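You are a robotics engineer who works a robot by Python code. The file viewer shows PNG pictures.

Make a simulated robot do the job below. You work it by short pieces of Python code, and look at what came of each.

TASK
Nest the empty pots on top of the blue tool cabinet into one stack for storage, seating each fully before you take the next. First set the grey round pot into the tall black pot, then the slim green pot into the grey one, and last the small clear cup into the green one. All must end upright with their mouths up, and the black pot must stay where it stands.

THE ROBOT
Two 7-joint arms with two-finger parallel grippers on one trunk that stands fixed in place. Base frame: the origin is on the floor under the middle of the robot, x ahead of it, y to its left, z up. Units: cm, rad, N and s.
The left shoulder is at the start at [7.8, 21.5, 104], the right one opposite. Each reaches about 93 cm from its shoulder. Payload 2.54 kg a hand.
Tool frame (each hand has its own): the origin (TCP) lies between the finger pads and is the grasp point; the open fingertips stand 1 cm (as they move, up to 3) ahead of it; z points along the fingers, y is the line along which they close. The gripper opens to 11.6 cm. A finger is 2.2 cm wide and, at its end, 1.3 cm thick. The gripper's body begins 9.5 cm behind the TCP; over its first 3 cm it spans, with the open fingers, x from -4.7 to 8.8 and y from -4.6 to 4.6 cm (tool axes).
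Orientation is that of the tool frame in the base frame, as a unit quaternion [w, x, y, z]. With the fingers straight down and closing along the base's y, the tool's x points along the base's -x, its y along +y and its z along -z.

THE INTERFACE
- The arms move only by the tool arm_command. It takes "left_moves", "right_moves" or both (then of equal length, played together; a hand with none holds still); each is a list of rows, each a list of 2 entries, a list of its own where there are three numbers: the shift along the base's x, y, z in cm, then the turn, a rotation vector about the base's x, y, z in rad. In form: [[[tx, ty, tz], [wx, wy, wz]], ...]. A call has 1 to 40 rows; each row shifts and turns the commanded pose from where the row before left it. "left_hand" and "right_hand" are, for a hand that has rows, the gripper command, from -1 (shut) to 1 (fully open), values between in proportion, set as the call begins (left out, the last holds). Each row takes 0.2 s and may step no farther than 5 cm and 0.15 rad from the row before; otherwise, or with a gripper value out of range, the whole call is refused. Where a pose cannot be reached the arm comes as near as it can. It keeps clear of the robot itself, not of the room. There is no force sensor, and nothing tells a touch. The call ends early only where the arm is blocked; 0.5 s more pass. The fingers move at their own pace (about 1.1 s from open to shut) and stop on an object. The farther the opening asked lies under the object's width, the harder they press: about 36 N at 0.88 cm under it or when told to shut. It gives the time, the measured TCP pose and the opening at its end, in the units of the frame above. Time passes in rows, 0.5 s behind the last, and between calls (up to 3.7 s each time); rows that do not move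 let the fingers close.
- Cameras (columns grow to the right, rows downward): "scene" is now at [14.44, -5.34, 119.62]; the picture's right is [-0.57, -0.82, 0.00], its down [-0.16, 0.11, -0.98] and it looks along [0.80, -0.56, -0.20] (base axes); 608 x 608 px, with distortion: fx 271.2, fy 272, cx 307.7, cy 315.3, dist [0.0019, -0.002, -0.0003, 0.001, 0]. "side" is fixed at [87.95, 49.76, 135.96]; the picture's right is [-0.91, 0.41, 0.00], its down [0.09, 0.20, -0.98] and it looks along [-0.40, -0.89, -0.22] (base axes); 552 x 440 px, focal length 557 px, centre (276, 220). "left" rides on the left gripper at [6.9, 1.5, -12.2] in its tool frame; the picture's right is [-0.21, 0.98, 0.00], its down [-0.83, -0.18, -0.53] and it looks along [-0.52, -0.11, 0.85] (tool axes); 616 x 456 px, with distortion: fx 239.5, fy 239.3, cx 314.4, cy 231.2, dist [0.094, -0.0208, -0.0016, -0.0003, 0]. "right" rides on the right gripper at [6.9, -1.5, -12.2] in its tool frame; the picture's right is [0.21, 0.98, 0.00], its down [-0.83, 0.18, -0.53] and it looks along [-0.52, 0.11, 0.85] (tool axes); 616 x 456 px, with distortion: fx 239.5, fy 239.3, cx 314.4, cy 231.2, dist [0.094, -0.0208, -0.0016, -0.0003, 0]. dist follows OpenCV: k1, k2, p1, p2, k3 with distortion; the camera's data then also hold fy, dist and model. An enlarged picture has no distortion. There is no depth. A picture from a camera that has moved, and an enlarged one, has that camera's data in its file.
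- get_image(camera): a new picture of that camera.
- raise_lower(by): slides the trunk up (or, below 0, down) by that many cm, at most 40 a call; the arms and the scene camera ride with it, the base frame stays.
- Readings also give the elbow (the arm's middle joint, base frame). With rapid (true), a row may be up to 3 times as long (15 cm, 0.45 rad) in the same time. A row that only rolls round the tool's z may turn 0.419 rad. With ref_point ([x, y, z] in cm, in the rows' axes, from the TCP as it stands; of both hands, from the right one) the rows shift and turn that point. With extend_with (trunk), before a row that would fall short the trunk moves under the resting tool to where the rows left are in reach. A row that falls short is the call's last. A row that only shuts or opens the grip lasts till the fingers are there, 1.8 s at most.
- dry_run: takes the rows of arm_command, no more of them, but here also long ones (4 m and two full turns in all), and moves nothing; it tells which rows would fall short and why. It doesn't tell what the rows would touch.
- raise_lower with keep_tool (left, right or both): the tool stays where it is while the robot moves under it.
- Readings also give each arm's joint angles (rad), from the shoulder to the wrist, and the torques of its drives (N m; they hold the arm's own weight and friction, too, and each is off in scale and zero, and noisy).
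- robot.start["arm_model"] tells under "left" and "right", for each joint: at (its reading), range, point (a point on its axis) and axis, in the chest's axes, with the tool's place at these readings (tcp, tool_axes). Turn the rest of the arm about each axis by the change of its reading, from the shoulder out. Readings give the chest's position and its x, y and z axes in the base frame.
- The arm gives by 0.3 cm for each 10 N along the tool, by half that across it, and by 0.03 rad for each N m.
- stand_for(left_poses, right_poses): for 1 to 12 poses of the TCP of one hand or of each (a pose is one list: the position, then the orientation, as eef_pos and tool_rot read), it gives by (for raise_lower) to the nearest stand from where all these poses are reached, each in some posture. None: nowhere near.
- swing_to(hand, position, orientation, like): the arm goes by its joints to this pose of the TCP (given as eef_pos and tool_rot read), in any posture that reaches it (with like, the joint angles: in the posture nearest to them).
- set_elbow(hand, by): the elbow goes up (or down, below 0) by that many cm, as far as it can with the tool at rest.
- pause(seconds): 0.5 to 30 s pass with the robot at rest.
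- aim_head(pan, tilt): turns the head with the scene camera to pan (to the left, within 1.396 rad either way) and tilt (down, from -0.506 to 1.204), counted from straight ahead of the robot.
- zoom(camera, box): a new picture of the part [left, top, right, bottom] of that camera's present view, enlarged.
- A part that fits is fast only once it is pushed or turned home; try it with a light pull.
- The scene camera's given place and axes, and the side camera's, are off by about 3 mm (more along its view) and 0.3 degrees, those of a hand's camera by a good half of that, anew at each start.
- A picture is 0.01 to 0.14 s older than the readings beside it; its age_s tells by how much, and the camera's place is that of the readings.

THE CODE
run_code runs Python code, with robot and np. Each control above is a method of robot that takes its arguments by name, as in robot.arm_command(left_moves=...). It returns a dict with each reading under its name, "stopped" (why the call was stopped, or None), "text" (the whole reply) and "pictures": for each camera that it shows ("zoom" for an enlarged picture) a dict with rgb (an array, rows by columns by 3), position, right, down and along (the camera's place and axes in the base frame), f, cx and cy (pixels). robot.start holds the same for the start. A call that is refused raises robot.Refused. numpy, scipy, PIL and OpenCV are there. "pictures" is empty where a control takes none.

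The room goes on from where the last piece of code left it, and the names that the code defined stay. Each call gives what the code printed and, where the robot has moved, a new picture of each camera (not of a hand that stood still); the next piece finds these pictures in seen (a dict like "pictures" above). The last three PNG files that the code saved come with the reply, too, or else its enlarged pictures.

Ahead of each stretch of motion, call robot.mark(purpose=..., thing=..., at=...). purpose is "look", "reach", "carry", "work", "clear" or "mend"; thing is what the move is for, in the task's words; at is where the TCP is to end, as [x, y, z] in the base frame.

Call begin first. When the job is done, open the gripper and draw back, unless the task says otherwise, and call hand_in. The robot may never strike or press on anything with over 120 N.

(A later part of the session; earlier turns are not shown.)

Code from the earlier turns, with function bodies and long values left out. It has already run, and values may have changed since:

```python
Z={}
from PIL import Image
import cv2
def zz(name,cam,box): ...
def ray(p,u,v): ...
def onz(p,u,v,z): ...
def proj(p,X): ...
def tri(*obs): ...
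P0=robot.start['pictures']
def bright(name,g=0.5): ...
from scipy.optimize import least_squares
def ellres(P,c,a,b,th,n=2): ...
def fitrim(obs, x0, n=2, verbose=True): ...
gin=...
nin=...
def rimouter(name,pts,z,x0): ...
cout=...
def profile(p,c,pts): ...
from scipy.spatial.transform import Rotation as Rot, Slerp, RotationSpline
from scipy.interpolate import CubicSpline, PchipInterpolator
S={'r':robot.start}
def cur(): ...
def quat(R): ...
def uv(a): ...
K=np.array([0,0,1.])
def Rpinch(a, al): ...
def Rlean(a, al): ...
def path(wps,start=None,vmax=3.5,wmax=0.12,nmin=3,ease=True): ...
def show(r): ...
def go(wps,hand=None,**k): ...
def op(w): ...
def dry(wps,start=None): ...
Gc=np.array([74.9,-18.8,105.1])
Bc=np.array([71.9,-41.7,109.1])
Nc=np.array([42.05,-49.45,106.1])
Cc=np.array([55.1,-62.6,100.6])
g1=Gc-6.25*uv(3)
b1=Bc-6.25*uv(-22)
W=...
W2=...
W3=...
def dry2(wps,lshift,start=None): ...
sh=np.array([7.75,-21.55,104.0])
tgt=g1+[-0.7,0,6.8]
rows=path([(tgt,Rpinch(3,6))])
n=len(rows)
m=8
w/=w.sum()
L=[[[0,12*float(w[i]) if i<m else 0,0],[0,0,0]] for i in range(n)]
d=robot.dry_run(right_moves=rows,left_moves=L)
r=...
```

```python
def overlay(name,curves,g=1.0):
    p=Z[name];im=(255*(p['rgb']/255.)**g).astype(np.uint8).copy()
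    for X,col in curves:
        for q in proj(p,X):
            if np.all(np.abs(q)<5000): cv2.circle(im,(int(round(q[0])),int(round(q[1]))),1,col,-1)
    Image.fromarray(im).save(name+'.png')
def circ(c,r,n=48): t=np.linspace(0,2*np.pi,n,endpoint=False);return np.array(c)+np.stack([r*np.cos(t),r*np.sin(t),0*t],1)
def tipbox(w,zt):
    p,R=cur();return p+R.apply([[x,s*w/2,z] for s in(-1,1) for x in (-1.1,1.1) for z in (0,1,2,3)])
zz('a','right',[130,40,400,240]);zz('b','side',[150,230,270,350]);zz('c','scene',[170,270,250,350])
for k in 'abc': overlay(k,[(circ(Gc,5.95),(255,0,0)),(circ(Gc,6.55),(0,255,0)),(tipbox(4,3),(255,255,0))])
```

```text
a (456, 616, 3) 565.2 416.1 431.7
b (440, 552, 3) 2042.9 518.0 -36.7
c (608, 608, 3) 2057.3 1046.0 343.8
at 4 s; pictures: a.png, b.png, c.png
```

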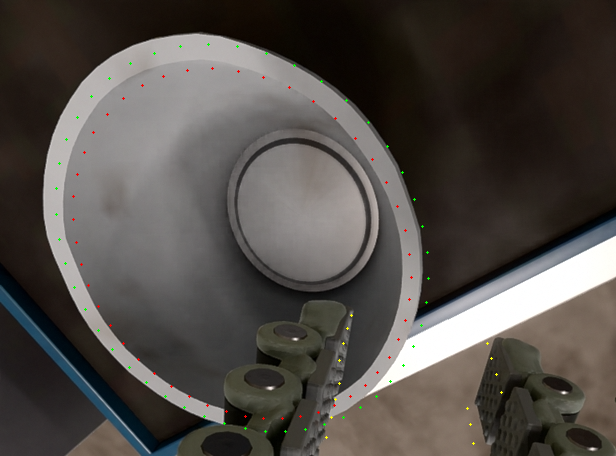

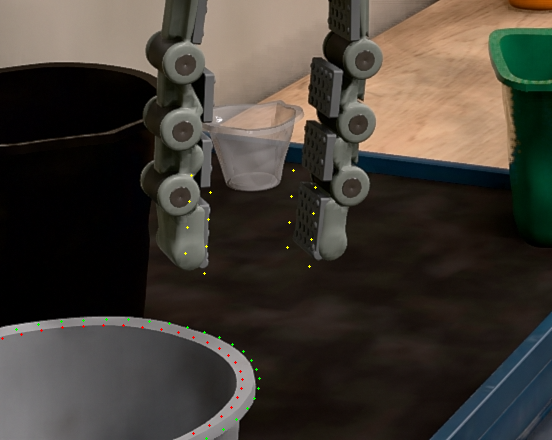

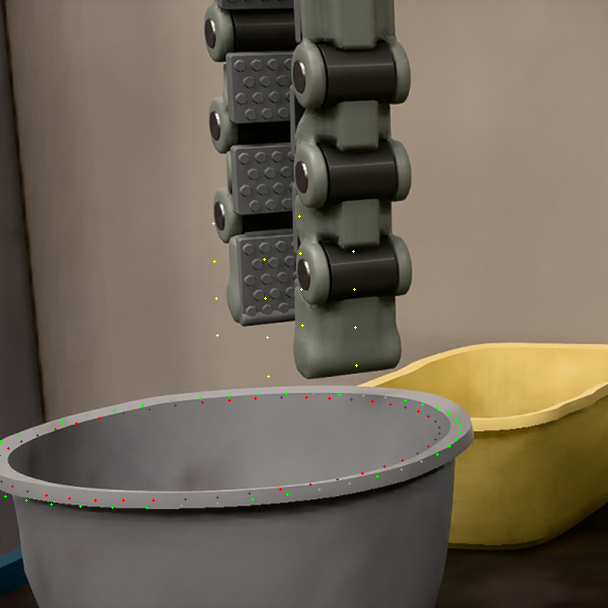

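```python
ga=[(Z['a'],[(64,195),(70,150),(95,102),(140,70),(200,59),(260,71),(320,106),(365,153),(394,210),(403,265),(394,320),(370,368),(200,401),(150,374),(105,325),(75,260)])]
G2=fitrim(ga+[gin[2]],[75.1,-18.9,105.1,6.0,5.9,0.7])
G3=fitrim(ga+gin,[75.1,-18.9,105.1,6.0,5.9,0.7])
rimouter('a',[(43,200),(50,140),(80,82),(130,45),(195,33),(260,48),(330,90),(380,143),(412,210),(421,268),(412,330),(385,385),(190,416),(135,386),(88,332),(55,265)],G2[2],G2[[0,1,3,4,5]])
for z in [96.2,96.6]:
    rimouter('a',[(228,200),(240,158),(290,130),(345,150),(377,210),(365,265),(315,291),(255,267)],z,[75,-19,3,3.1,0])
```

```text
[ 75.2  -18.71 104.89   5.99   6.13   0.58] rms 0.162
   view [ 75.29 -18.83   6.01   6.09   0.35]
   view [ 75.03 -18.55   5.98   5.95   0.75]
[ 75.09 -18.89 105.1    5.96   6.02   0.59] rms 0.173
   view [ 75.21 -18.91   5.94   6.02   0.35]
   view [ 75.34 -19.42   6.05   5.86   0.49]
   view [ 75.18 -18.83   5.91   6.05  -0.56]
   view [ 74.77 -18.74   5.94   5.91   0.75]
a [ 75.3  -18.62   6.72   6.88   0.41]
a [ 75.23 -18.9    3.68   3.69  -0.1 ]
a [ 75.13 -19.01   3.63   3.63  -0.1 ]
at 4 s; pictures: none, as the robot has not moved
```

```python
Gc=np.array([75.2,-18.9,105.1]);Rg=Rpinch(3,6)
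tgt=Gc-6.25*uv(3)-1.2*Rg.as_matrix()[:,2]
robot.mark(purpose='reach',thing='grey round pot',at=tgt.tolist())
go([(tgt,Rg)],vmax=2.5)
r=robot.arm_command(right_moves=[[[0,0,0],[0,0,0]]],right_hand=-1);show(r)
zz('a','right',[100,20,420,260]);zz('b','side',[90,290,240,420]);zz('c','scene',[160,295,245,380])
for k in 'abc': overlay(k,[(circ(Gc,5.95),(255,0,0)),(circ(Gc,6.55),(0,255,0))])
```

```text
{'stopped': None, 'clock': 5.1, 'right_eef_pos': [68.68, -19.29, 106.06], 'right_tool_rot': [-0.035, 0.726, -0.686, 0.036], 'right_opening': 4.0, 'right_joint angles': [2.286, -0.363, 2.347, 0.902, 0.815, 1.571, 1.208], 'right_joint torques': [20.94, 2.0, -5.38, -5.54, 0.2, -0.29, 0.02], 'right_elbow': [33.69, -10.67, 124.94], 'chest position': [4.73, -0.03, 104.0]}
rows 5 err [-0.15 -0.06 -0.23] [-0.004  0.004  0.004]
{'stopped': None, 'clock': 6.1, 'right_eef_pos': [68.73, -19.35, 106.45], 'right_tool_rot': [-0.038, 0.722, -0.689, 0.039], 'right_opening': 1.28, 'right_joint angles': [2.29, -0.365, 2.344, 0.902, 0.819, 1.567, 1.215], 'right_joint torques': [19.36, 1.87, -4.32, -4.73, 0.08, 0.04, 0.02], 'right_elbow': [33.74, -10.46, 124.74], 'chest position': [4.71, -0.02, 104.0]}
a (456, 616, 3) 479.3 406.9 398.1
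b (440, 552, 3) 1885.8 651.7 -236.9
c (608, 608, 3) 1935.4 1055.5 145.6
at 6 s; pictures: scene, right, side, a.png, b.png, c.png
```

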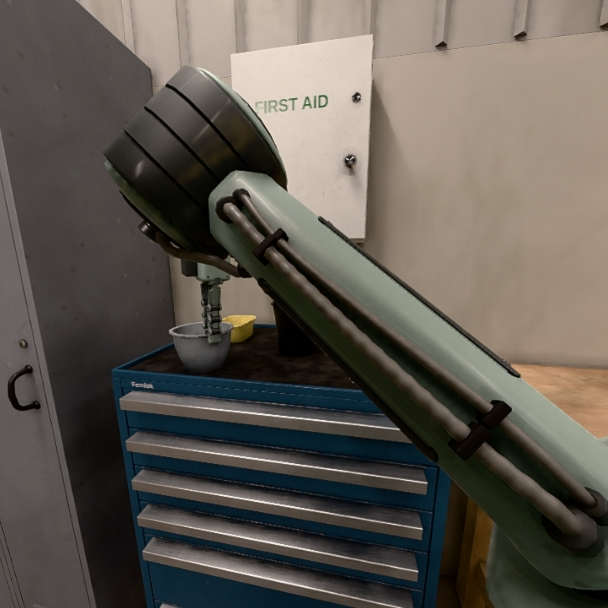

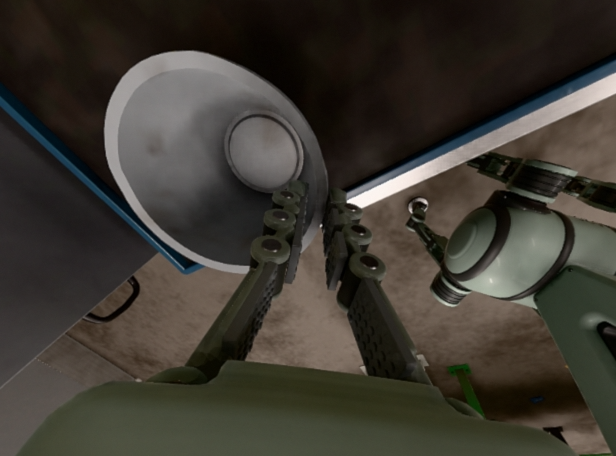

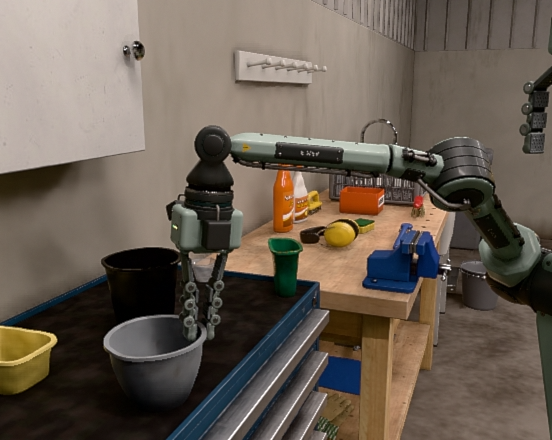

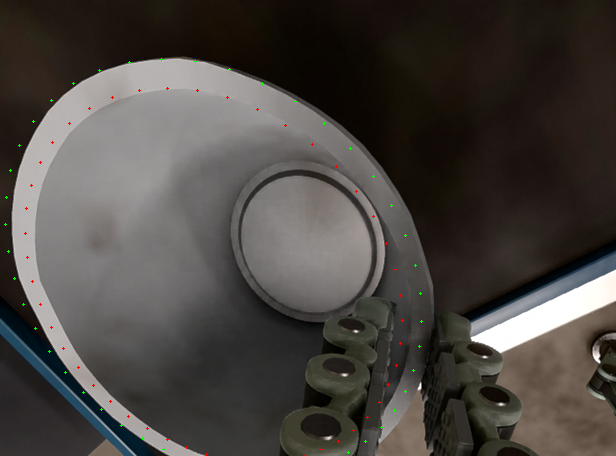

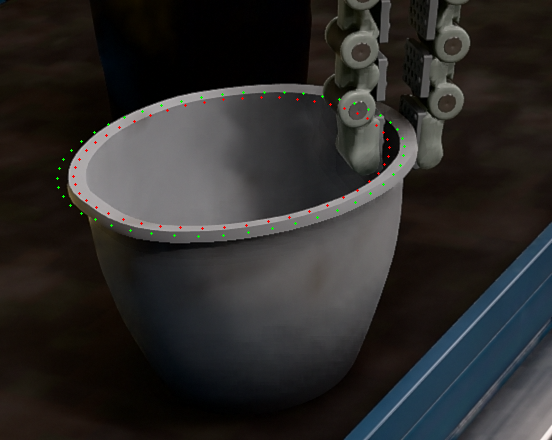

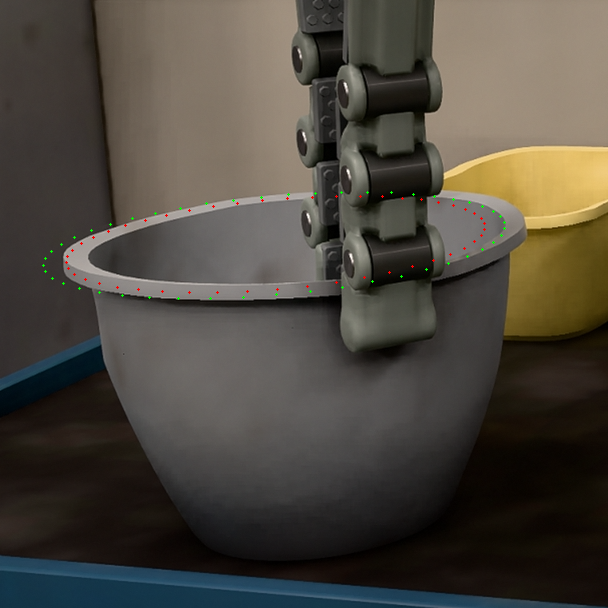

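```python
p,R=cur()
tgt=p+[-0.3,0,4.0]
robot.mark(purpose='carry',thing='grey round pot',at=(Bc-6.25*uv(-22)+[0,0,3]).tolist())
go([(tgt,Rpinch(3,9))],vmax=2.0)
zz('a','right',[80,20,420,290]);zz('b','side',[90,265,240,415]);zz('c','scene',[160,280,250,370])
```

```text
{'stopped': None, 'clock': 7.4, 'right_eef_pos': [68.29, -19.25, 110.25], 'right_tool_rot': [-0.055, 0.724, -0.686, 0.051], 'right_opening': 1.14, 'right_joint angles': [2.335, -0.354, 2.327, 0.871, 0.831, 1.606, 1.213], 'right_joint torques': [20.58, 2.77, -4.88, -5.88, 0.22, -0.33, 0.03], 'right_elbow': [32.98, -10.78, 125.93], 'chest position': [4.73, -0.03, 104.0]}
rows 5 err [-0.14  0.1  -0.2 ] [0.001 0.007 0.002]
a (456, 616, 3) 424.6 410.8 352.3
b (440, 552, 3) 1634.3 601.6 -132.0
c (608, 608, 3) 1828.7 997.3 238.3
at 7 s; pictures: scene, right, side, a.png, b.png, c.png
```

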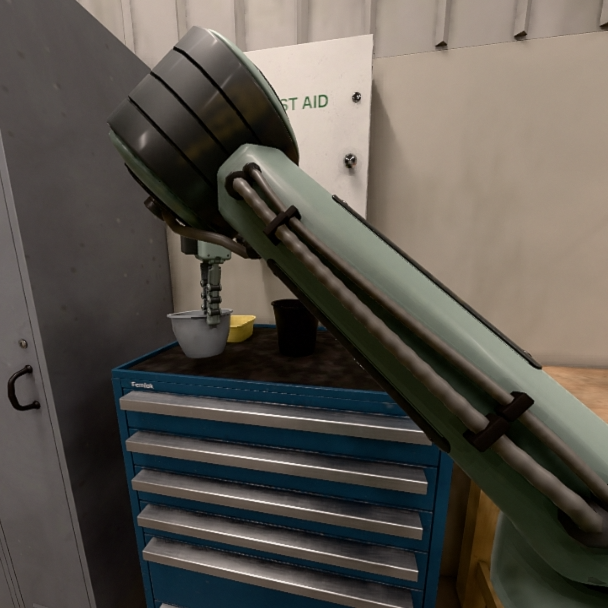

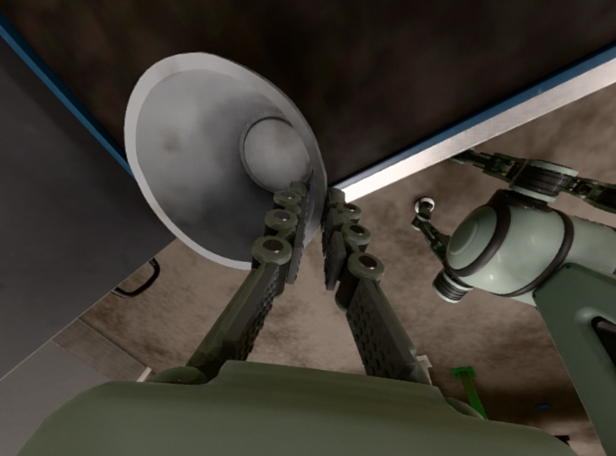

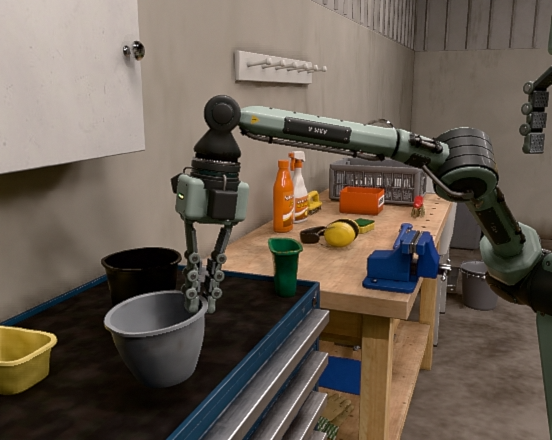

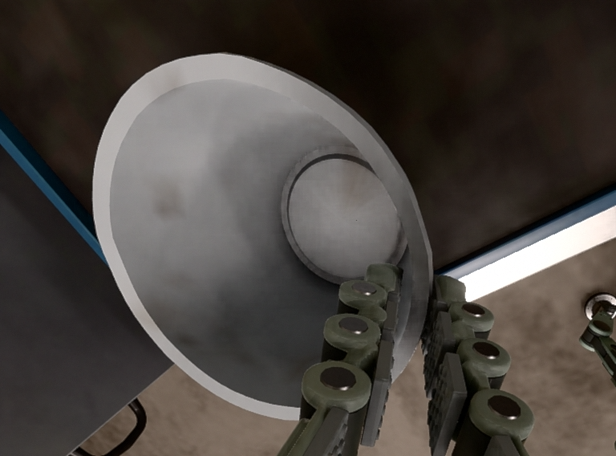

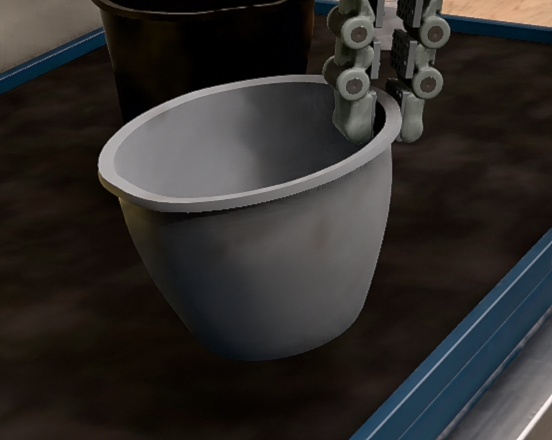

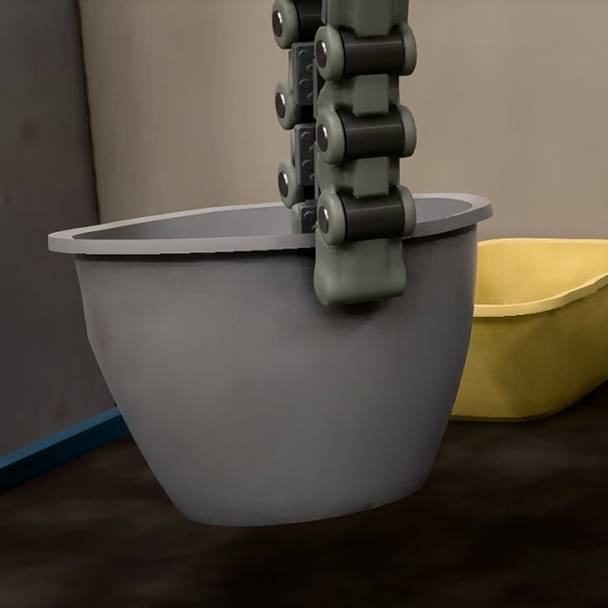

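```python
def fitpose(obs,x0):
    # obs: (pic, pts, radius, depth below rim); x: centre, tilt rotvec xy
    def f(x):
        R=Rot.from_rotvec([x[3],x[4],0]);out=[]
        for p,pts,rad,dz,wt in obs:
            O=x[:3]+R.apply(circ([0,0,-dz],rad,360));O=np.vstack([O,O[:1]])
            q=proj(p,O);s=np.linalg.norm(np.array(p['position'])-x[:3])/p['f']*wt
            A=q[:-1];D=q[1:]-A
            for w in pts:
                k=np.clip(((w-A)*D).sum(1)/((D*D).sum(1)+1e-12),0,1)
                out.append(np.linalg.norm(A+k[:,None]*D-w,axis=1).min()*s)
        return np.array(out)
    r=least_squares(f,x0);print(r.x[:3].round(2),np.degrees(r.x[3:]).round(1),'rms',np.sqrt((r.fun**2).mean()).round(3));return r.x
oa=(Z['a'],[(109,200),(116,155),(138,113),(175,87),(220,79),(280,94),(335,130),(380,185),(405,245),(295,407),(250,397),(200,367),(155,318),(123,260)],5.98,0,1)
oa2=(Z['a'],[(281,208),(292,172),(325,146),(290,247),(315,275),(340,285)],3.66,8.5,1)
ob=(Z['b'],[(113,165),(122,140),(160,112),(220,92),(290,82),(320,83),(386,112),(370,143),(320,170),(250,190),(190,198),(140,192)],5.98,0,1)
oc=(Z['c'],[(70,236),(130,222),(200,211),(270,203),(430,199),(470,203),(450,216),(290,234),(200,238),(120,240)],5.98,0,1)
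x0=[74.5,-19,108.3,0,0.12]
for o in ([oa,oa2],[ob],[oc],[oa,oa2,ob]): x=fitpose(o,x0)
p,R=cur()
Gin_p=R.inv().apply(x[:3]-p);Gin_n=R.inv().apply(Rot.from_rotvec([x[3],x[4],0]).apply(K));print(Gin_p,Gin_n,np.degrees(np.arccos(-Gin_n[2])))
```

```text
[ 74.7  -18.93 108.51] [-0.9  6.7] rms 0.048
[ 74.61 -18.58 108.69] [0.3 6.1] rms 0.056
[ 18.15   0.1  119.14] [1.1 9.7] rms 0.013
[ 74.62 -18.94 108.55] [-0.5  6.2] rms 0.075
[ 0.03700904 -6.01403115  2.63196418] [-0.00516956 -0.2561486  -0.96662359] 14.844747224905692
at 7 s; pictures: none, as the robot has not moved
```

```python
Bc=np.array([72.0,-41.8,109.1])
def potpose(c,a,al):
    R=Rpinch(a,al);return (np.array(c)-R.apply(Gin_p),R)
wp=[potpose([74.2,-23.5,116.0],-2,16),potpose([73.2,-32,119.8],-12,18),potpose(Bc+[-0.3,0.1,10.3],-20,17)]
print([(p.round(1),round(float(np.linalg.norm(p-23.5*R.as_matrix()[:,2]-sh)),1)) for p,R in wp])
rows=path(wp,vmax=3.0);d=robot.dry_run(right_moves=rows);print(d['text'])
if 'every row' in d['text']:
    go(wp,vmax=3.0)
    zz('a','right',[80,20,420,290]);zz('b','side',[80,160,220,330])
```

```text
[(array([ 67.7, -23.2, 116.9]), 64.2), (array([ 66.8, -30.6, 120.4]), 65.3), (array([ 65.6, -39.4, 120.2]), 66.1)]
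every row is in reach
{'stopped': None, 'clock': 10.0, 'right_eef_pos': [65.6, -39.44, 120.12], 'right_tool_rot': [0.084, -0.567, 0.81, -0.125], 'right_opening': 1.14, 'right_joint angles': [2.41, -0.052, 2.152, 0.705, 0.726, 1.632, 1.367], 'right_joint torques': [18.7, -2.1, -4.05, -6.26, 0.27, -0.51, 0.04], 'right_elbow': [32.22, -21.1, 129.23], 'chest position': [4.77, 0.12, 103.82]}
rows 11 err [ 0.01 -0.01 -0.04] [-0.007 -0.003 -0.001]
a (456, 616, 3) 424.6 410.8 352.3
b (440, 552, 3) 1442.1 602.1 155.3
at 10 s; pictures: scene, right, side, a.png, b.png
```

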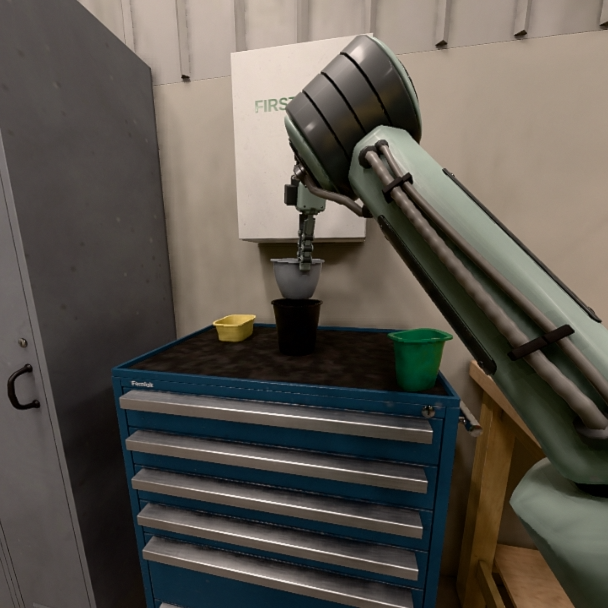

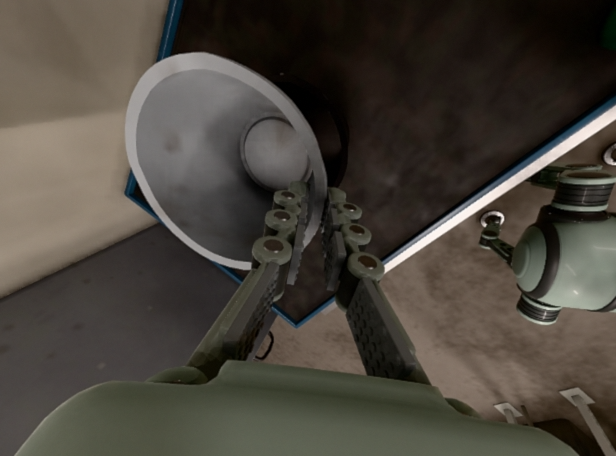

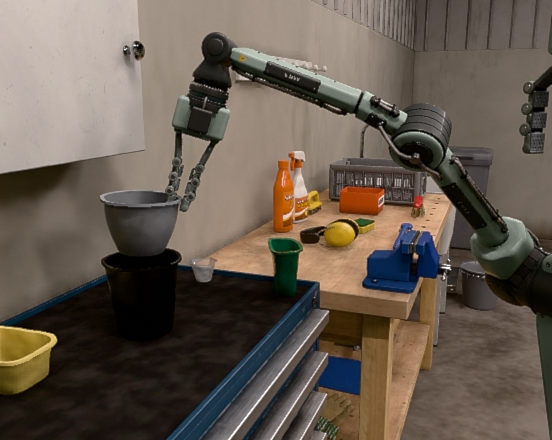

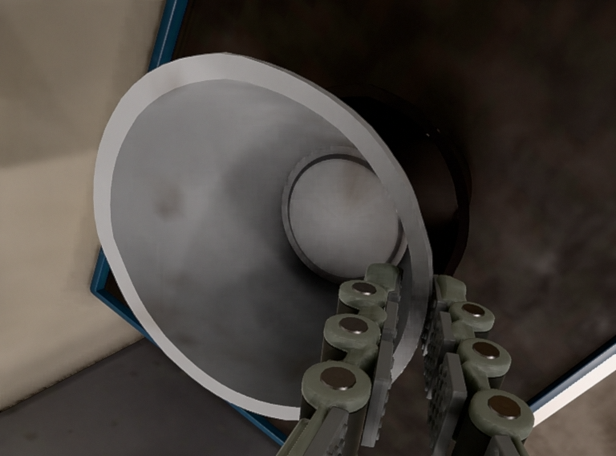

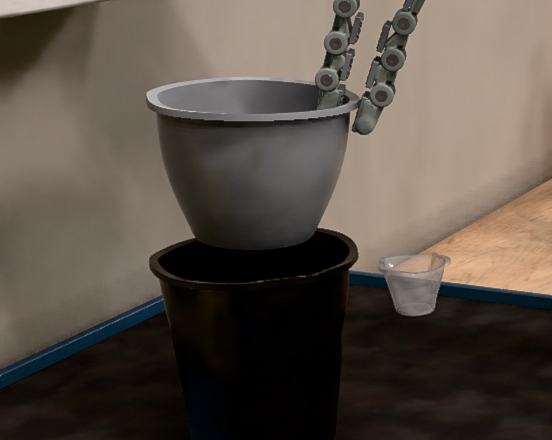

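```python
def gpose():
    p,R=cur();c=p+R.apply(Gin_p);n=R.apply(Gin_n);ax=np.cross(K,n);return c,Rot.from_rotvec(ax)
c,Q=gpose();print(c,np.degrees(Q.as_rotvec()))
zz('a','right',[230,50,380,210]);zz('b','side',[85,180,195,290]);zz('c','scene',[260,245,335,320])
for k in 'abc': overlay(k,[(circ(Bc,6.0),(255,0,0)),(circ(Bc,6.55),(255,0,0)),(c+Q.apply(circ([0,0,0],6.6)),(0,255,0)),(c+Q.apply(circ([0,0,-8.9],3.7)),(0,255,0))],0.55)
```

```text
[ 71.71472039 -41.71724573 119.39783503] [-1.43237406 -2.11245969  0.        ]
a (456, 616, 3) 716.8 335.3 518.1
b (440, 552, 3) 2228.7 820.0 160.0
c (608, 608, 3) 2198.2 386.8 568.7
at 10 s; pictures: a.png, b.png, c.png
```

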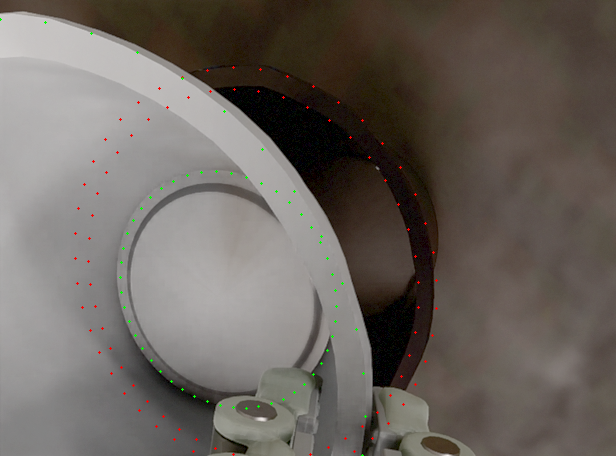

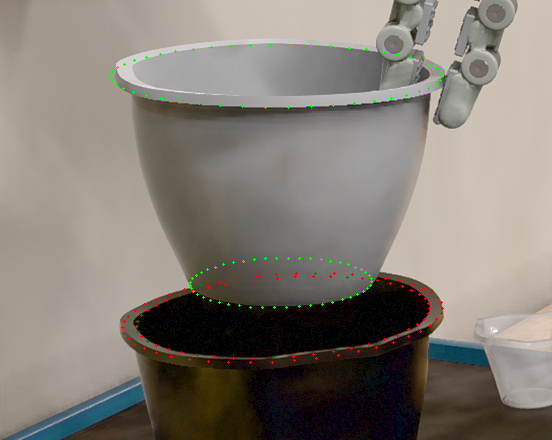

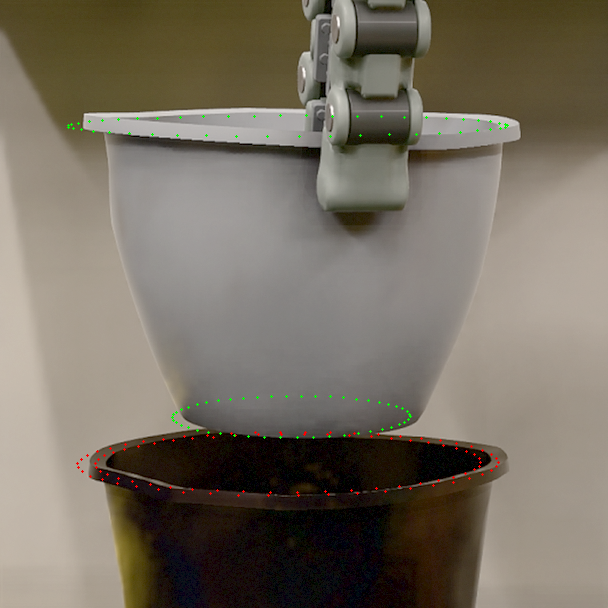

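```python
p,R=cur();c,Q=gpose();Rl=Q.inv()*R
def gp(c): return (np.array(c)-Rl.apply(Gin_p),Rl)
cc=Bc+[0.05,0.08,0]
go([gp(cc+[-0.05,0,6.5]),gp(cc+[0,0,2.4])],vmax=1.8)
c,Q=gpose();print(c,np.degrees(Q.as_rotvec()))
zz('a','right',[80,20,420,290]);zz('b','side',[85,215,205,345]);zz('c','scene',[255,275,340,360])
for k in 'abc': overlay(k,[(circ(Bc,6.55),(255,0,0)),(c+Q.apply(circ([0,0,0],6.6)),(0,255,0))],0.6)
```

```text
{'stopped': None, 'clock': 11.6, 'right_eef_pos': [66.03, -39.46, 113.65], 'right_tool_rot': [0.083, -0.567, 0.811, -0.114], 'right_opening': 1.17, 'right_joint angles': [2.382, -0.133, 2.159, 0.941, 0.775, 1.484, 1.283], 'right_joint torques': [8.29, 0.24, -1.13, -1.81, -0.03, 1.09, 0.02], 'right_elbow': [32.43, -18.72, 128.09], 'chest position': [4.71, 0.03, 103.8]}
rows 7 err [0.06 0.   1.15] [-0.008 -0.023  0.   ]
[ 72.13457417 -41.72111045 112.80222083] [-0.4614755  -1.29596056  0.        ]
a (456, 616, 3) 424.6 410.8 352.3
b (440, 552, 3) 1885.8 719.4 16.9
c (608, 608, 3) 1941.0 377.1 287.9
at 12 s; pictures: scene, right, side, a.png, b.png, c.png
```

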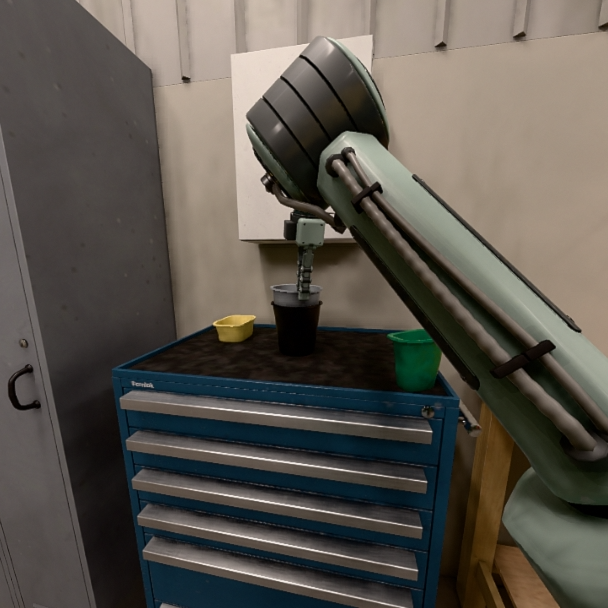

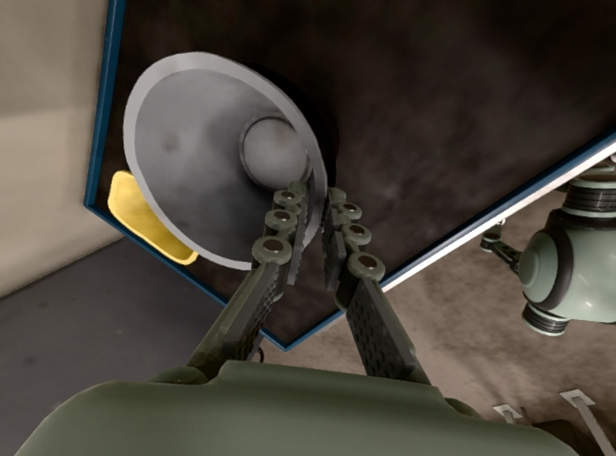

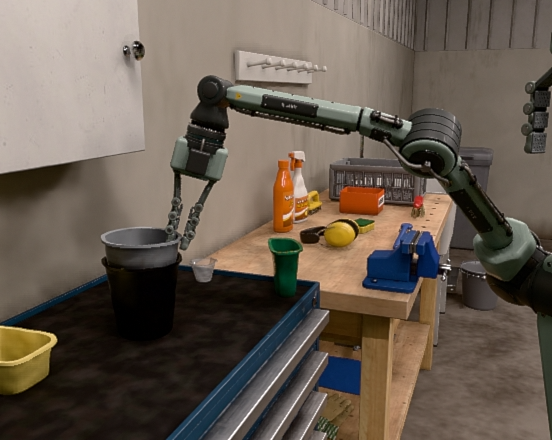

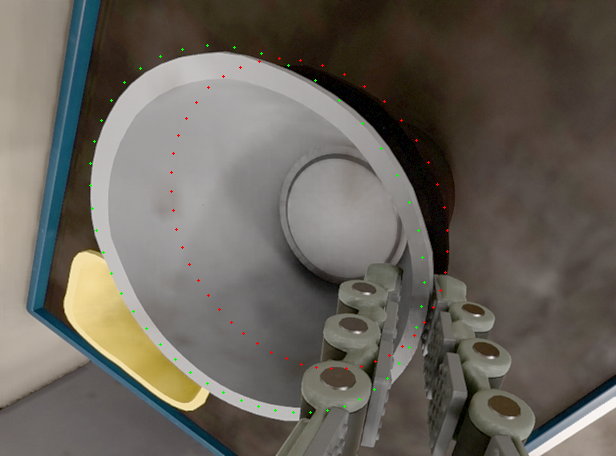

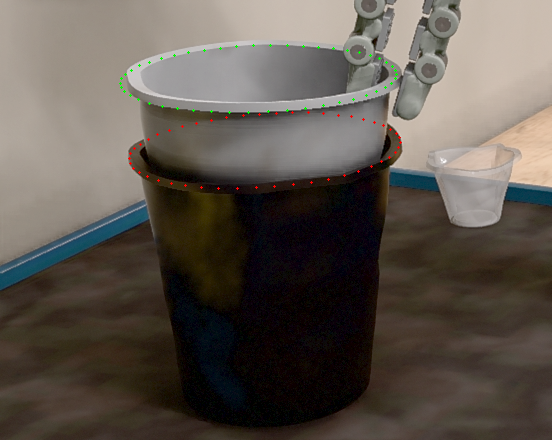

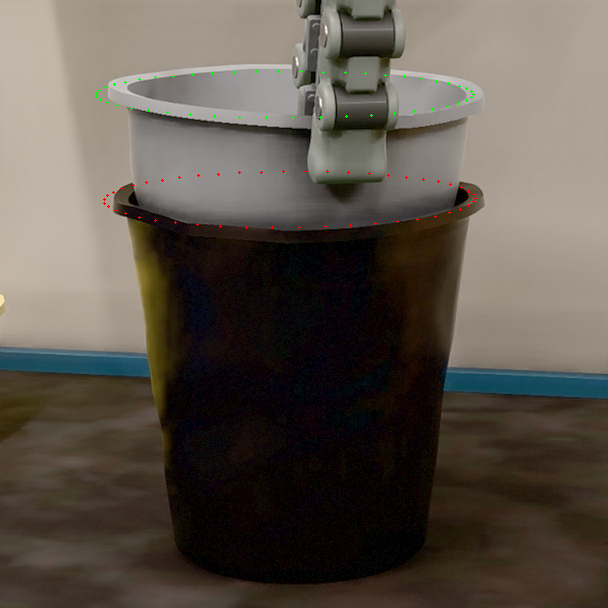

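```python
p,R=cur()
robot.mark(purpose='clear',thing='grey round pot',at=(p+[-1,0.4,4.5]).tolist())
r=robot.arm_command(right_moves=[[[0,0,0],[0,0,0]]],right_hand=op(3.6));show(r)
p,R=cur()
Rn=Rlean(-106,35);zn=Rn.as_matrix()[:,2]
hov=Nc+[0,0,-0.2]-1.0*zn-6.5*zn+[0,0,1.0]
wp=[(np.array([p[0]-0.8,p[1]+0.3,117.6]),R),(np.array([60.5,-39.5,118.8]),Slerp([0,1],Rot.concatenate([R,Rn]))(0.2))]
print(robot.dry_run(right_moves=path(wp+[(hov,Rn)]))['text'],hov)
full=path(wp+[(hov,Rn)],vmax=3.0)
z=p[2]+np.cumsum([q[0][2] for q in full]);k=int(np.argmax(z>117.4))+1;print(k,len(full),z.round(1))
r=robot.arm_command(right_moves=full[:k]);show(r)
robot.mark(purpose='reach',thing='slim green pot',at=hov.tolist())
go([wp[1],(hov,Rn)],hand=op(9.4),vmax=3.2)
zz('b','side',[85,215,205,345]);zz('c','scene',[255,275,340,360])
for k in 'bc': overlay(k,[(circ(Bc,6.55),(255,0,0)),(circ(Bc+[0,0,3.6],6.6),(0,255,0))],0.6)
```

```text
{'stopped': None, 'clock': 12.7, 'right_eef_pos': [66.08, -39.46, 112.57], 'right_tool_rot': [0.074, -0.569, 0.813, -0.103], 'right_opening': 3.6, 'right_joint angles': [2.368, -0.126, 2.162, 0.932, 0.77, 1.499, 1.288], 'right_joint torques': [18.96, -1.41, -4.8, -6.45, 0.16, -0.38, 0.07], 'right_elbow': [33.29, -18.67, 128.12], 'chest position': [4.85, -0.05, 103.81]}
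every row is in reach [ 43.23574319 -45.31482207 113.04364033]
3 12 [114.  116.5 118.  118.8 118.8 118.5 118.1 117.3 116.2 114.7 113.6 113. ]
{'stopped': None, 'clock': 13.7, 'right_eef_pos': [64.52, -39.37, 117.9], 'right_tool_rot': [0.061, -0.57, 0.813, -0.108], 'right_opening': 3.64, 'right_joint angles': [2.407, -0.094, 2.142, 0.801, 0.719, 1.627, 1.33], 'right_joint torques': [18.43, -1.73, -4.1, -6.47, 0.24, -0.41, 0.05], 'right_elbow': [32.09, -19.98, 128.75], 'chest position': [4.92, 0.01, 103.98]}
{'stopped': None, 'clock': 16.0, 'right_eef_pos': [43.25, -45.19, 112.94], 'right_tool_rot': [-0.239, -0.578, 0.759, -0.179], 'right_opening': 9.43, 'right_joint angles': [2.724, -0.408, 2.313, 1.656, 0.019, 1.225, 1.173], 'right_joint torques': [12.34, -0.28, -5.72, -7.41, -0.65, -0.38, 0.01], 'right_elbow': [22.4, -8.69, 133.47], 'chest position': [4.9, -0.0, 103.97]}
rows 10 err [ 0.01  0.12 -0.1 ] [0.005 0.003 0.009]
b (440, 552, 3) 1885.8 719.4 16.9
c (608, 608, 3) 1941.0 377.1 287.9
at 16 s; pictures: scene, right, side, b.png, c.png
```

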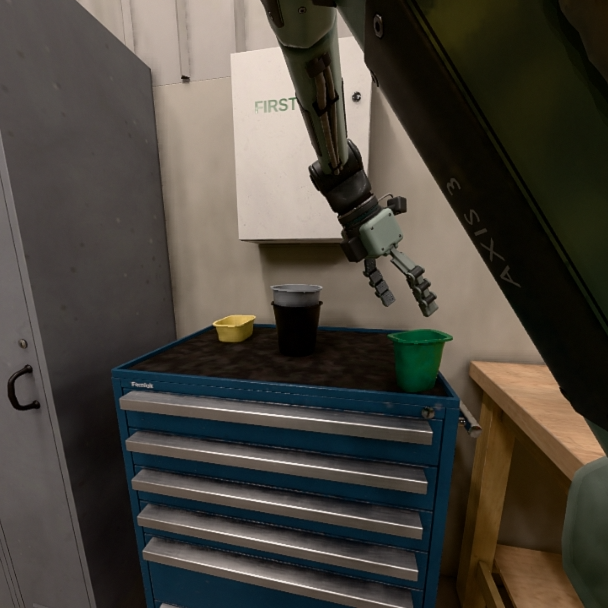

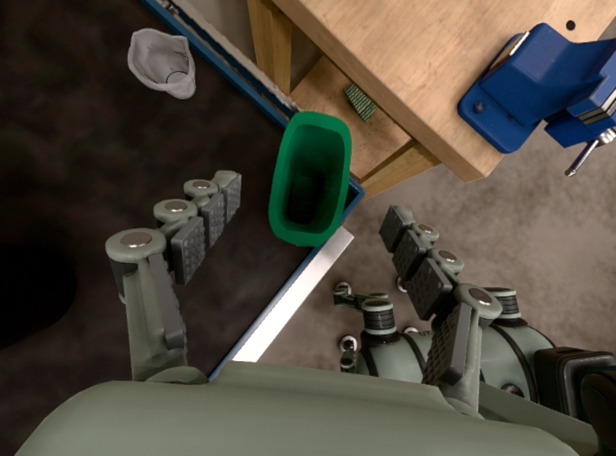

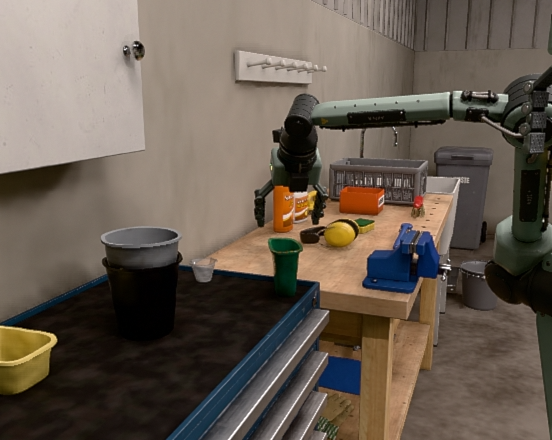

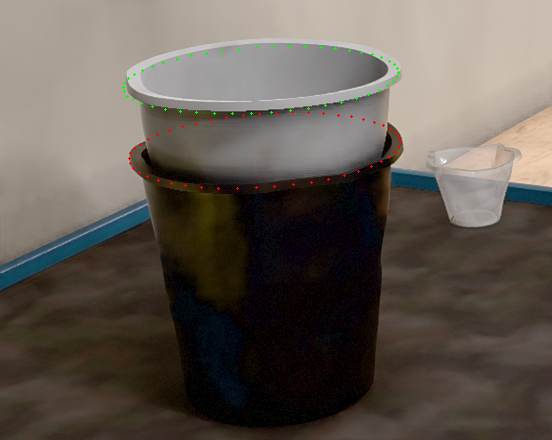

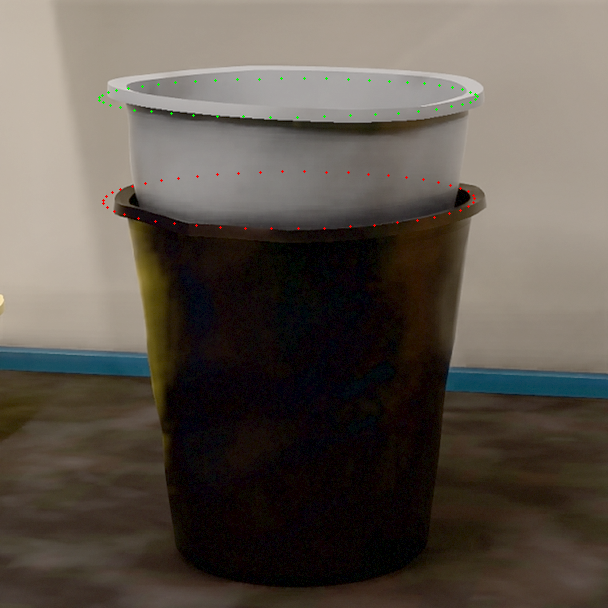

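```python
def sup(c,a,b,th,n=3.5,m=60):
    t=np.linspace(0,2*np.pi,m,endpoint=False)
    ex=a*np.sign(np.cos(t))*np.abs(np.cos(t))**(2/n); ey=b*np.sign(np.sin(t))*np.abs(np.sin(t))**(2/n)
    return np.array(c)+np.stack([ex*np.cos(th)-ey*np.sin(th),ex*np.sin(th)+ey*np.cos(th),0*t],1)
gb=dict(Z['b']);gc_=dict(Z['c'])
xg=fitpose([(gb,[(137,85),(160,64),(220,50),(290,45),(350,51),(388,66),(370,84),(310,97),(240,101),(170,98)],5.98,0,1),(gc_,[(127,87),(170,78),(240,71),(330,72),(420,79),(466,93),(430,104),(330,109),(230,107),(160,98)],5.98,0,1)],[72,-41.9,112.9,0,0])
zz('n1','right',[230,100,390,260]);overlay('n1',[(sup(Nc,4.8,2.65,1.29),(255,0,0)),(sup(Nc,5.85,3.3,1.29),(255,255,0))],0.7)
zz('c1','right',[110,18,215,108]);overlay('c1',[(circ(Cc,2.85),(255,0,0)),(circ(Cc-[0,0,4.4],1.6),(255,255,0))],0.8)
```

```text
[ 71.88 -42.01 112.91] [ 0.6 -0.7] rms 0.057
n1 (456, 616, 3) 696.9 320.3 371.7
c1 (456, 616, 3) 1292.2 1075.2 1076.8
at 16 s; pictures: n1.png, c1.png
```

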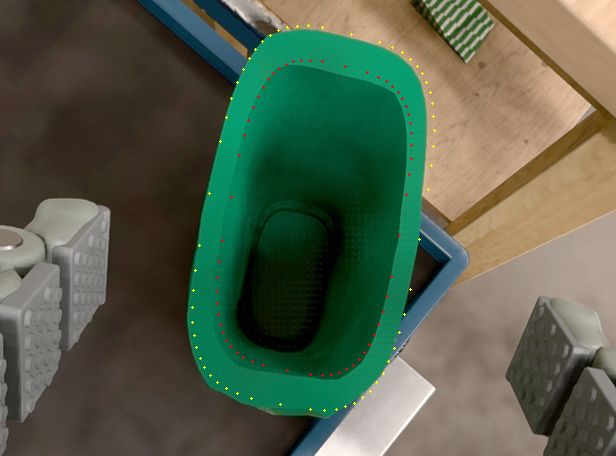

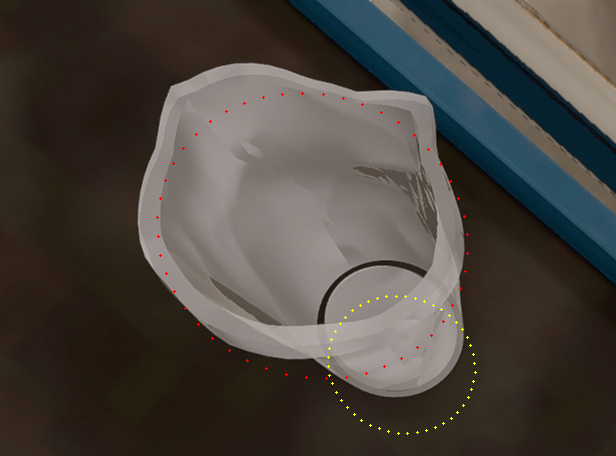

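```python
n1=[(Z['n1'],[(218,320),(225,250),(237,170),(252,112),(272,75),(290,65),(340,72),(385,88),(402,110),(406,160),(398,230),(385,305),(372,355),(340,378),(290,375),(240,362)])]
N=fitrim(n1+nin[:2],[42.05,-49.4,106.1,4.8,2.65,1.29],n=3.5)
Q=np.array([onz(Z['n1'],u,v,N[2]) for u,v in [(188,320),(196,245),(212,170),(232,100),(255,50),(285,30),(345,36),(400,57),(422,90),(426,160),(418,240),(403,310),(385,368),(340,409),(285,409),(215,391)]])
print(least_squares(lambda x:ellres(Q,x[:2],x[2],x[3],x[4],3.5),N[[0,1,3,4,5]]).x.round(2))
print('spout',tri((Z['c1'],429,96),(Z['cl'],103,204),(Z['d3'],343,82)))
print('bump',tri((Z['c1'],172,86),(Z['cl'],250,362),(Z['d3'],118,107)))
print('base',tri((Z['c1'],390,329),(Z['cl'],411,137),(Z['d3'],262,325)))
c1o=[(139,215),(150,255),(190,305),(240,332),(300,344),(360,337),(410,310),(448,270),(455,220),(440,165),(350,90),(300,72),(245,63),(200,76),(158,140)]
C=fitrim([(Z['c1'],c1o)]+cout,[55.1,-63,100.5,2.9,2.8,0.3])
for u,v in c1o+[(429,96),(172,86)]:
    q=onz(Z['c1'],u,v,C[2]);d=q[:2]-C[:2];print(np.degrees(np.arctan2(d[1],d[0])).round(0),np.hypot(*d).round(2),end=' | ')
```

```text
[ 42.09 -49.35 105.88   4.83   2.65   1.3 ] rms 0.108
   view [ 42.07 -49.32   4.87   2.65   1.32]
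   view [ 42.05 -49.41   4.89   2.67   1.3 ]
   view [ 42.17 -49.34   4.72   2.63   1.27]
[ 42.14 -49.38   5.92   3.31   1.29]
spout (array([ 52.7 , -65.38, 100.48]), [0.11, 0.23, 0.13])
bump (array([ 57.38, -65.5 , 100.52]), [0.14, 0.22, 0.1])
base (array([ 55.14, -63.32,  96.27]), [0.12, 0.23, 0.13])
[ 55.35 -63.17 100.43   2.98   2.74  -0.56] rms 0.227
   view [ 55.45 -63.3    2.96   2.76  -0.42]
   view [ 55.22 -62.89   2.92   2.68  -0.91]
   view [ 55.01 -63.65   2.99   2.85  -0.47]
1.0 2.98 | 16.0 2.96 | 40.0 2.85 | 61.0 2.72 | 85.0 2.64 | 109.0 2.65 | 133.0 2.71 | 156.0 2.89 | 177.0 2.86 | -160.0 2.83 | -114.0 2.71 | -94.0 2.84 | -75.0 3.12 | -59.0 3.2 | -30.0 2.92 | -137.0 3.49 | -49.0 3.35 |
at 16 s; pictures: none, as the robot has not moved
```

```python
Nc=np.array([42.1,-49.35,105.95]);Cc=np.array([55.25,-63.25,100.45])
Rn=Rlean(-105.5,35);zn=Rn.as_matrix()[:,2]
tgt=Nc+[0,0,-0.2]-0.95*zn
robot.mark(purpose='reach',thing='slim green pot',at=tgt.tolist())
go([(tgt,Rn)],vmax=2.2)
r=robot.arm_command(right_moves=[[[0,0,0],[0,0,0]]],right_hand=op(5.8));show(r)
zz('a','right',[200,80,440,320]);zz('b','side',[240,200,340,305]);zz('c','scene',[370,300,470,400])
```

```text
{'stopped': None, 'clock': 17.6, 'right_eef_pos': [42.23, -48.88, 106.61], 'right_tool_rot': [-0.243, -0.576, 0.759, -0.183], 'right_opening': 9.43, 'right_joint angles': [2.66, -0.367, 2.3, 1.792, 0.024, 1.011, 1.187], 'right_joint torques': [12.27, -1.53, -5.22, -7.07, -0.55, -0.36, 0.07], 'right_elbow': [24.39, -10.48, 133.04], 'chest position': [4.91, 0.02, 104.02]}
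rows 6 err [-0.02 -0.06  0.08] [-0.006  0.004 -0.003]
{'stopped': None, 'clock': 18.6, 'right_eef_pos': [42.23, -48.8, 106.74], 'right_tool_rot': [-0.243, -0.576, 0.759, -0.183], 'right_opening': 6.21, 'right_joint angles': [2.662, -0.367, 2.3, 1.791, 0.024, 1.012, 1.187], 'right_joint torques': [12.93, -0.88, -5.22, -6.53, -0.55, -0.34, 0.07], 'right_elbow': [24.51, -10.21, 132.62], 'chest position': [4.9, 0.03, 104.03]}
a (456, 616, 3) 466.0 297.6 284.3
b (440, 552, 3) 2334.8 217.3 83.8
c (608, 608, 3) 1654.2 -379.6 92.9
at 19 s; pictures: scene, right, side, a.png, b.png, c.png
```

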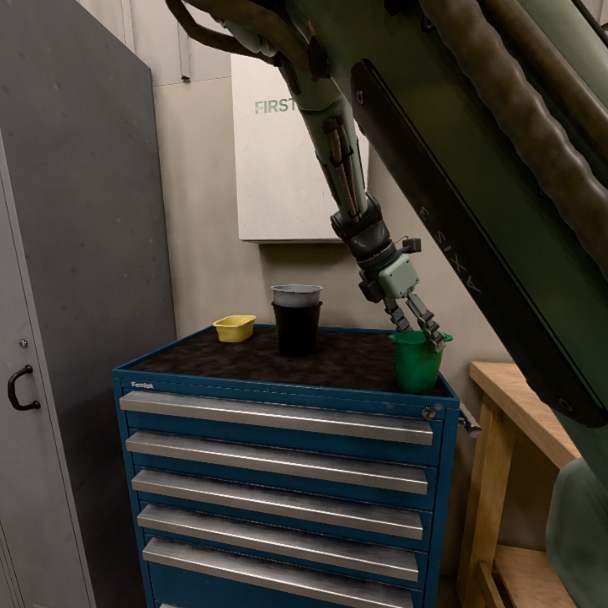

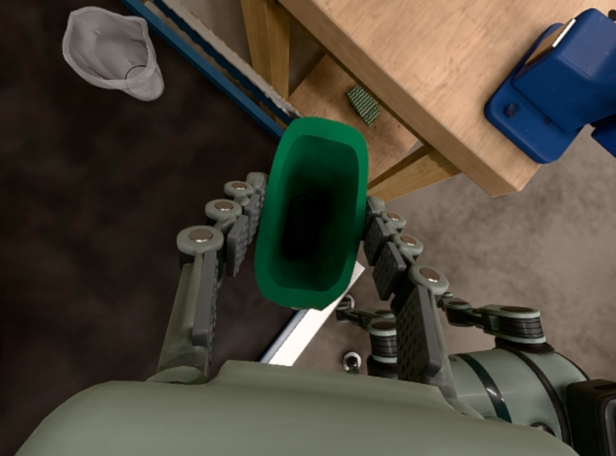

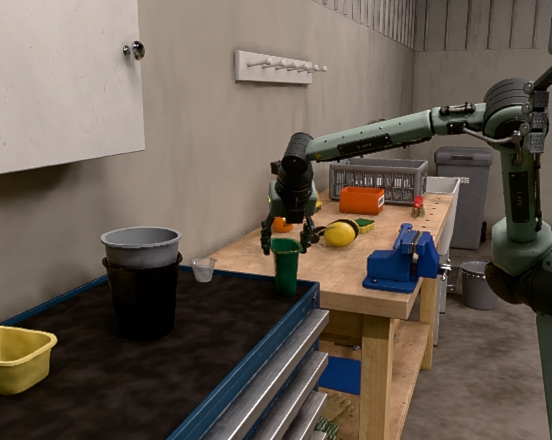

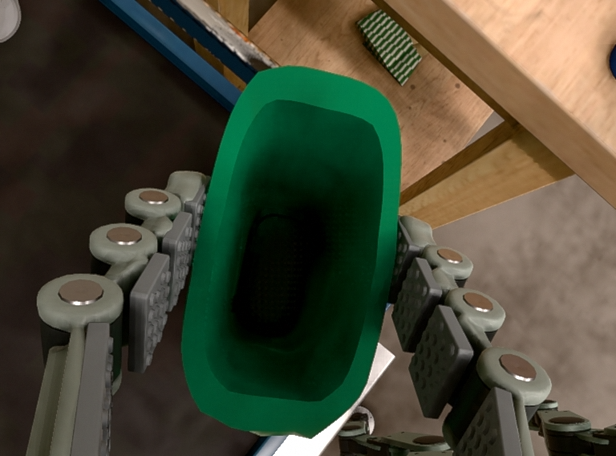

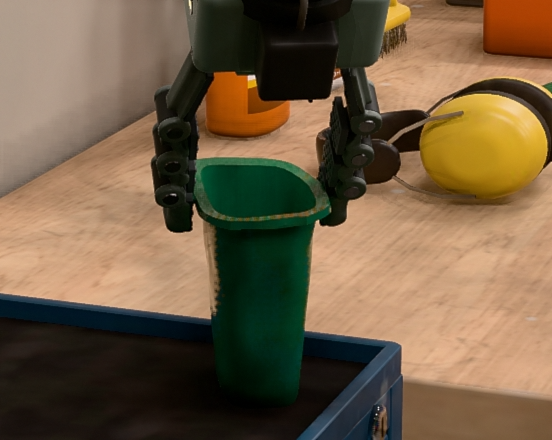

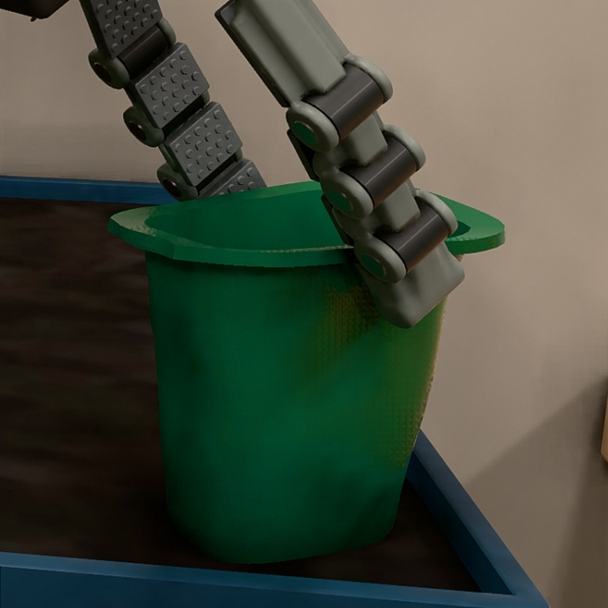

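```python
e1=onz(P0['side'],145,150,125.4);e2=onz(P0['side'],0,174,125.4);print(e1,e2)
dd=(e2-e1)/np.linalg.norm(e2-e1);nn=np.array([-dd[1],dd[0],0]);
def boxd(q): return float((np.array(q)-e1)@nn)
Sc=np.array([71.95,-41.9,112.9]);print('stack to box face',boxd(Sc))
na=[(Z['a'],[(208,370),(213,290),(226,205),(243,135),(266,103),(283,100),(330,111),(368,122),(381,150),(380,210),(370,290),(356,355),(340,385),(320,402),(270,400),(232,394)])]
Q=np.array([onz(Z['a'],u,v,105.95) for u,v in na[0][1]]);xx=least_squares(lambda x:ellres(Q,x[:2],x[2],x[3],x[4],3.5),N[[0,1,3,4,5]]).x;print(xx.round(2))
p,R=cur();Nin=R.inv().apply(np.array([xx[0],xx[1],105.95])-p);Nn=R.inv().apply(K);Nax=R.inv().apply([np.cos(xx[4]),np.sin(xx[4]),0]);print(Nin,Nn)
Rg0=R
def npose(base,a,extra=0):   # place of the pot's base centre, lean azimuth, extra tilt
    R=Rot.from_rotvec(-np.radians(extra)*uv(a+90))*Rot.from_rotvec(K*np.radians(a+105.5))*Rg0
    return (np.array(base)-R.apply(Nin-9.75*Nn),R)
wp=[npose([43.2,-48.6,101.5],-103),npose([51,-46,111.5],-88,2),npose([61,-43.6,115.0],-72,5),npose(Sc+[-0.3,0.2,1.5],-58,6)]
print([(p.round(1),round(float(np.linalg.norm(p-23.5*R.as_matrix()[:,2]-sh)),1),round(float(np.degrees(np.arccos(-R.as_matrix()[2,2]))),1)) for p,R in wp])
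p,R=wp[-1];print('lip to box',boxd(p+R.apply(Nin-6*Nax)),'body',boxd(p+R.apply([10,0,-9.5])))
d=robot.dry_run(right_moves=path(wp,vmax=3.0));print(d['text'])
if 'every row' in d['text'] and boxd(p+R.apply(Nin-6*Nax))>2.5:
    robot.mark(purpose='carry',thing='slim green pot',at=npose(Sc+[0,0,-8],-58)[0].tolist())
    go(wp,vmax=3.0)
    zz('a','right',[200,80,440,320]);zz('b','side',[70,130,220,300]);zz('c','scene',[245,220,345,320])
```

```text
[ 66.84123154 -61.59388411 125.4       ] [ 91.75733831 -35.10362297 125.4       ]
stack to box face 9.771605343284099
[ 42.12 -49.48   4.9    2.56   1.31]
[ 0.10141332 -0.07953454  1.04122432] [ 0.57946111  0.00214115 -0.81499708]
[(array([ 43.3, -47.9, 112. ]), 49.1, 35.4), (array([ 50.9, -44.9, 122. ]), 57.0, 37.4), (array([ 60.4, -42.1, 125.4]), 62.4, 40.4), (array([ 70.6, -40.2, 124.8]), 67.1, 41.4)]
lip to box 5.331766029378423 body 10.69067309198942
every row is in reach
{'stopped': None, 'clock': 22.3, 'right_eef_pos': [70.7, -40.18, 124.71], 'right_tool_rot': [0.172, 0.816, -0.457, 0.309], 'right_opening': 6.21, 'right_joint angles': [2.365, -0.148, 2.244, 0.595, 0.293, 1.384, 0.63], 'right_joint torques': [20.63, -1.12, -4.08, -6.11, -0.51, -1.06, 0.02], 'right_elbow': [33.18, -17.93, 128.22], 'chest position': [4.77, 0.01, 103.85]}
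rows 16 err [ 0.06  0.05 -0.1 ] [ 0.002 -0.003 -0.005]
a (456, 616, 3) 466.0 297.6 284.3
b (440, 552, 3) 1442.1 615.1 232.9
c (608, 608, 3) 1648.6 381.2 578.2
at 22 s; pictures: scene, right, side, a.png, b.png, c.png
```

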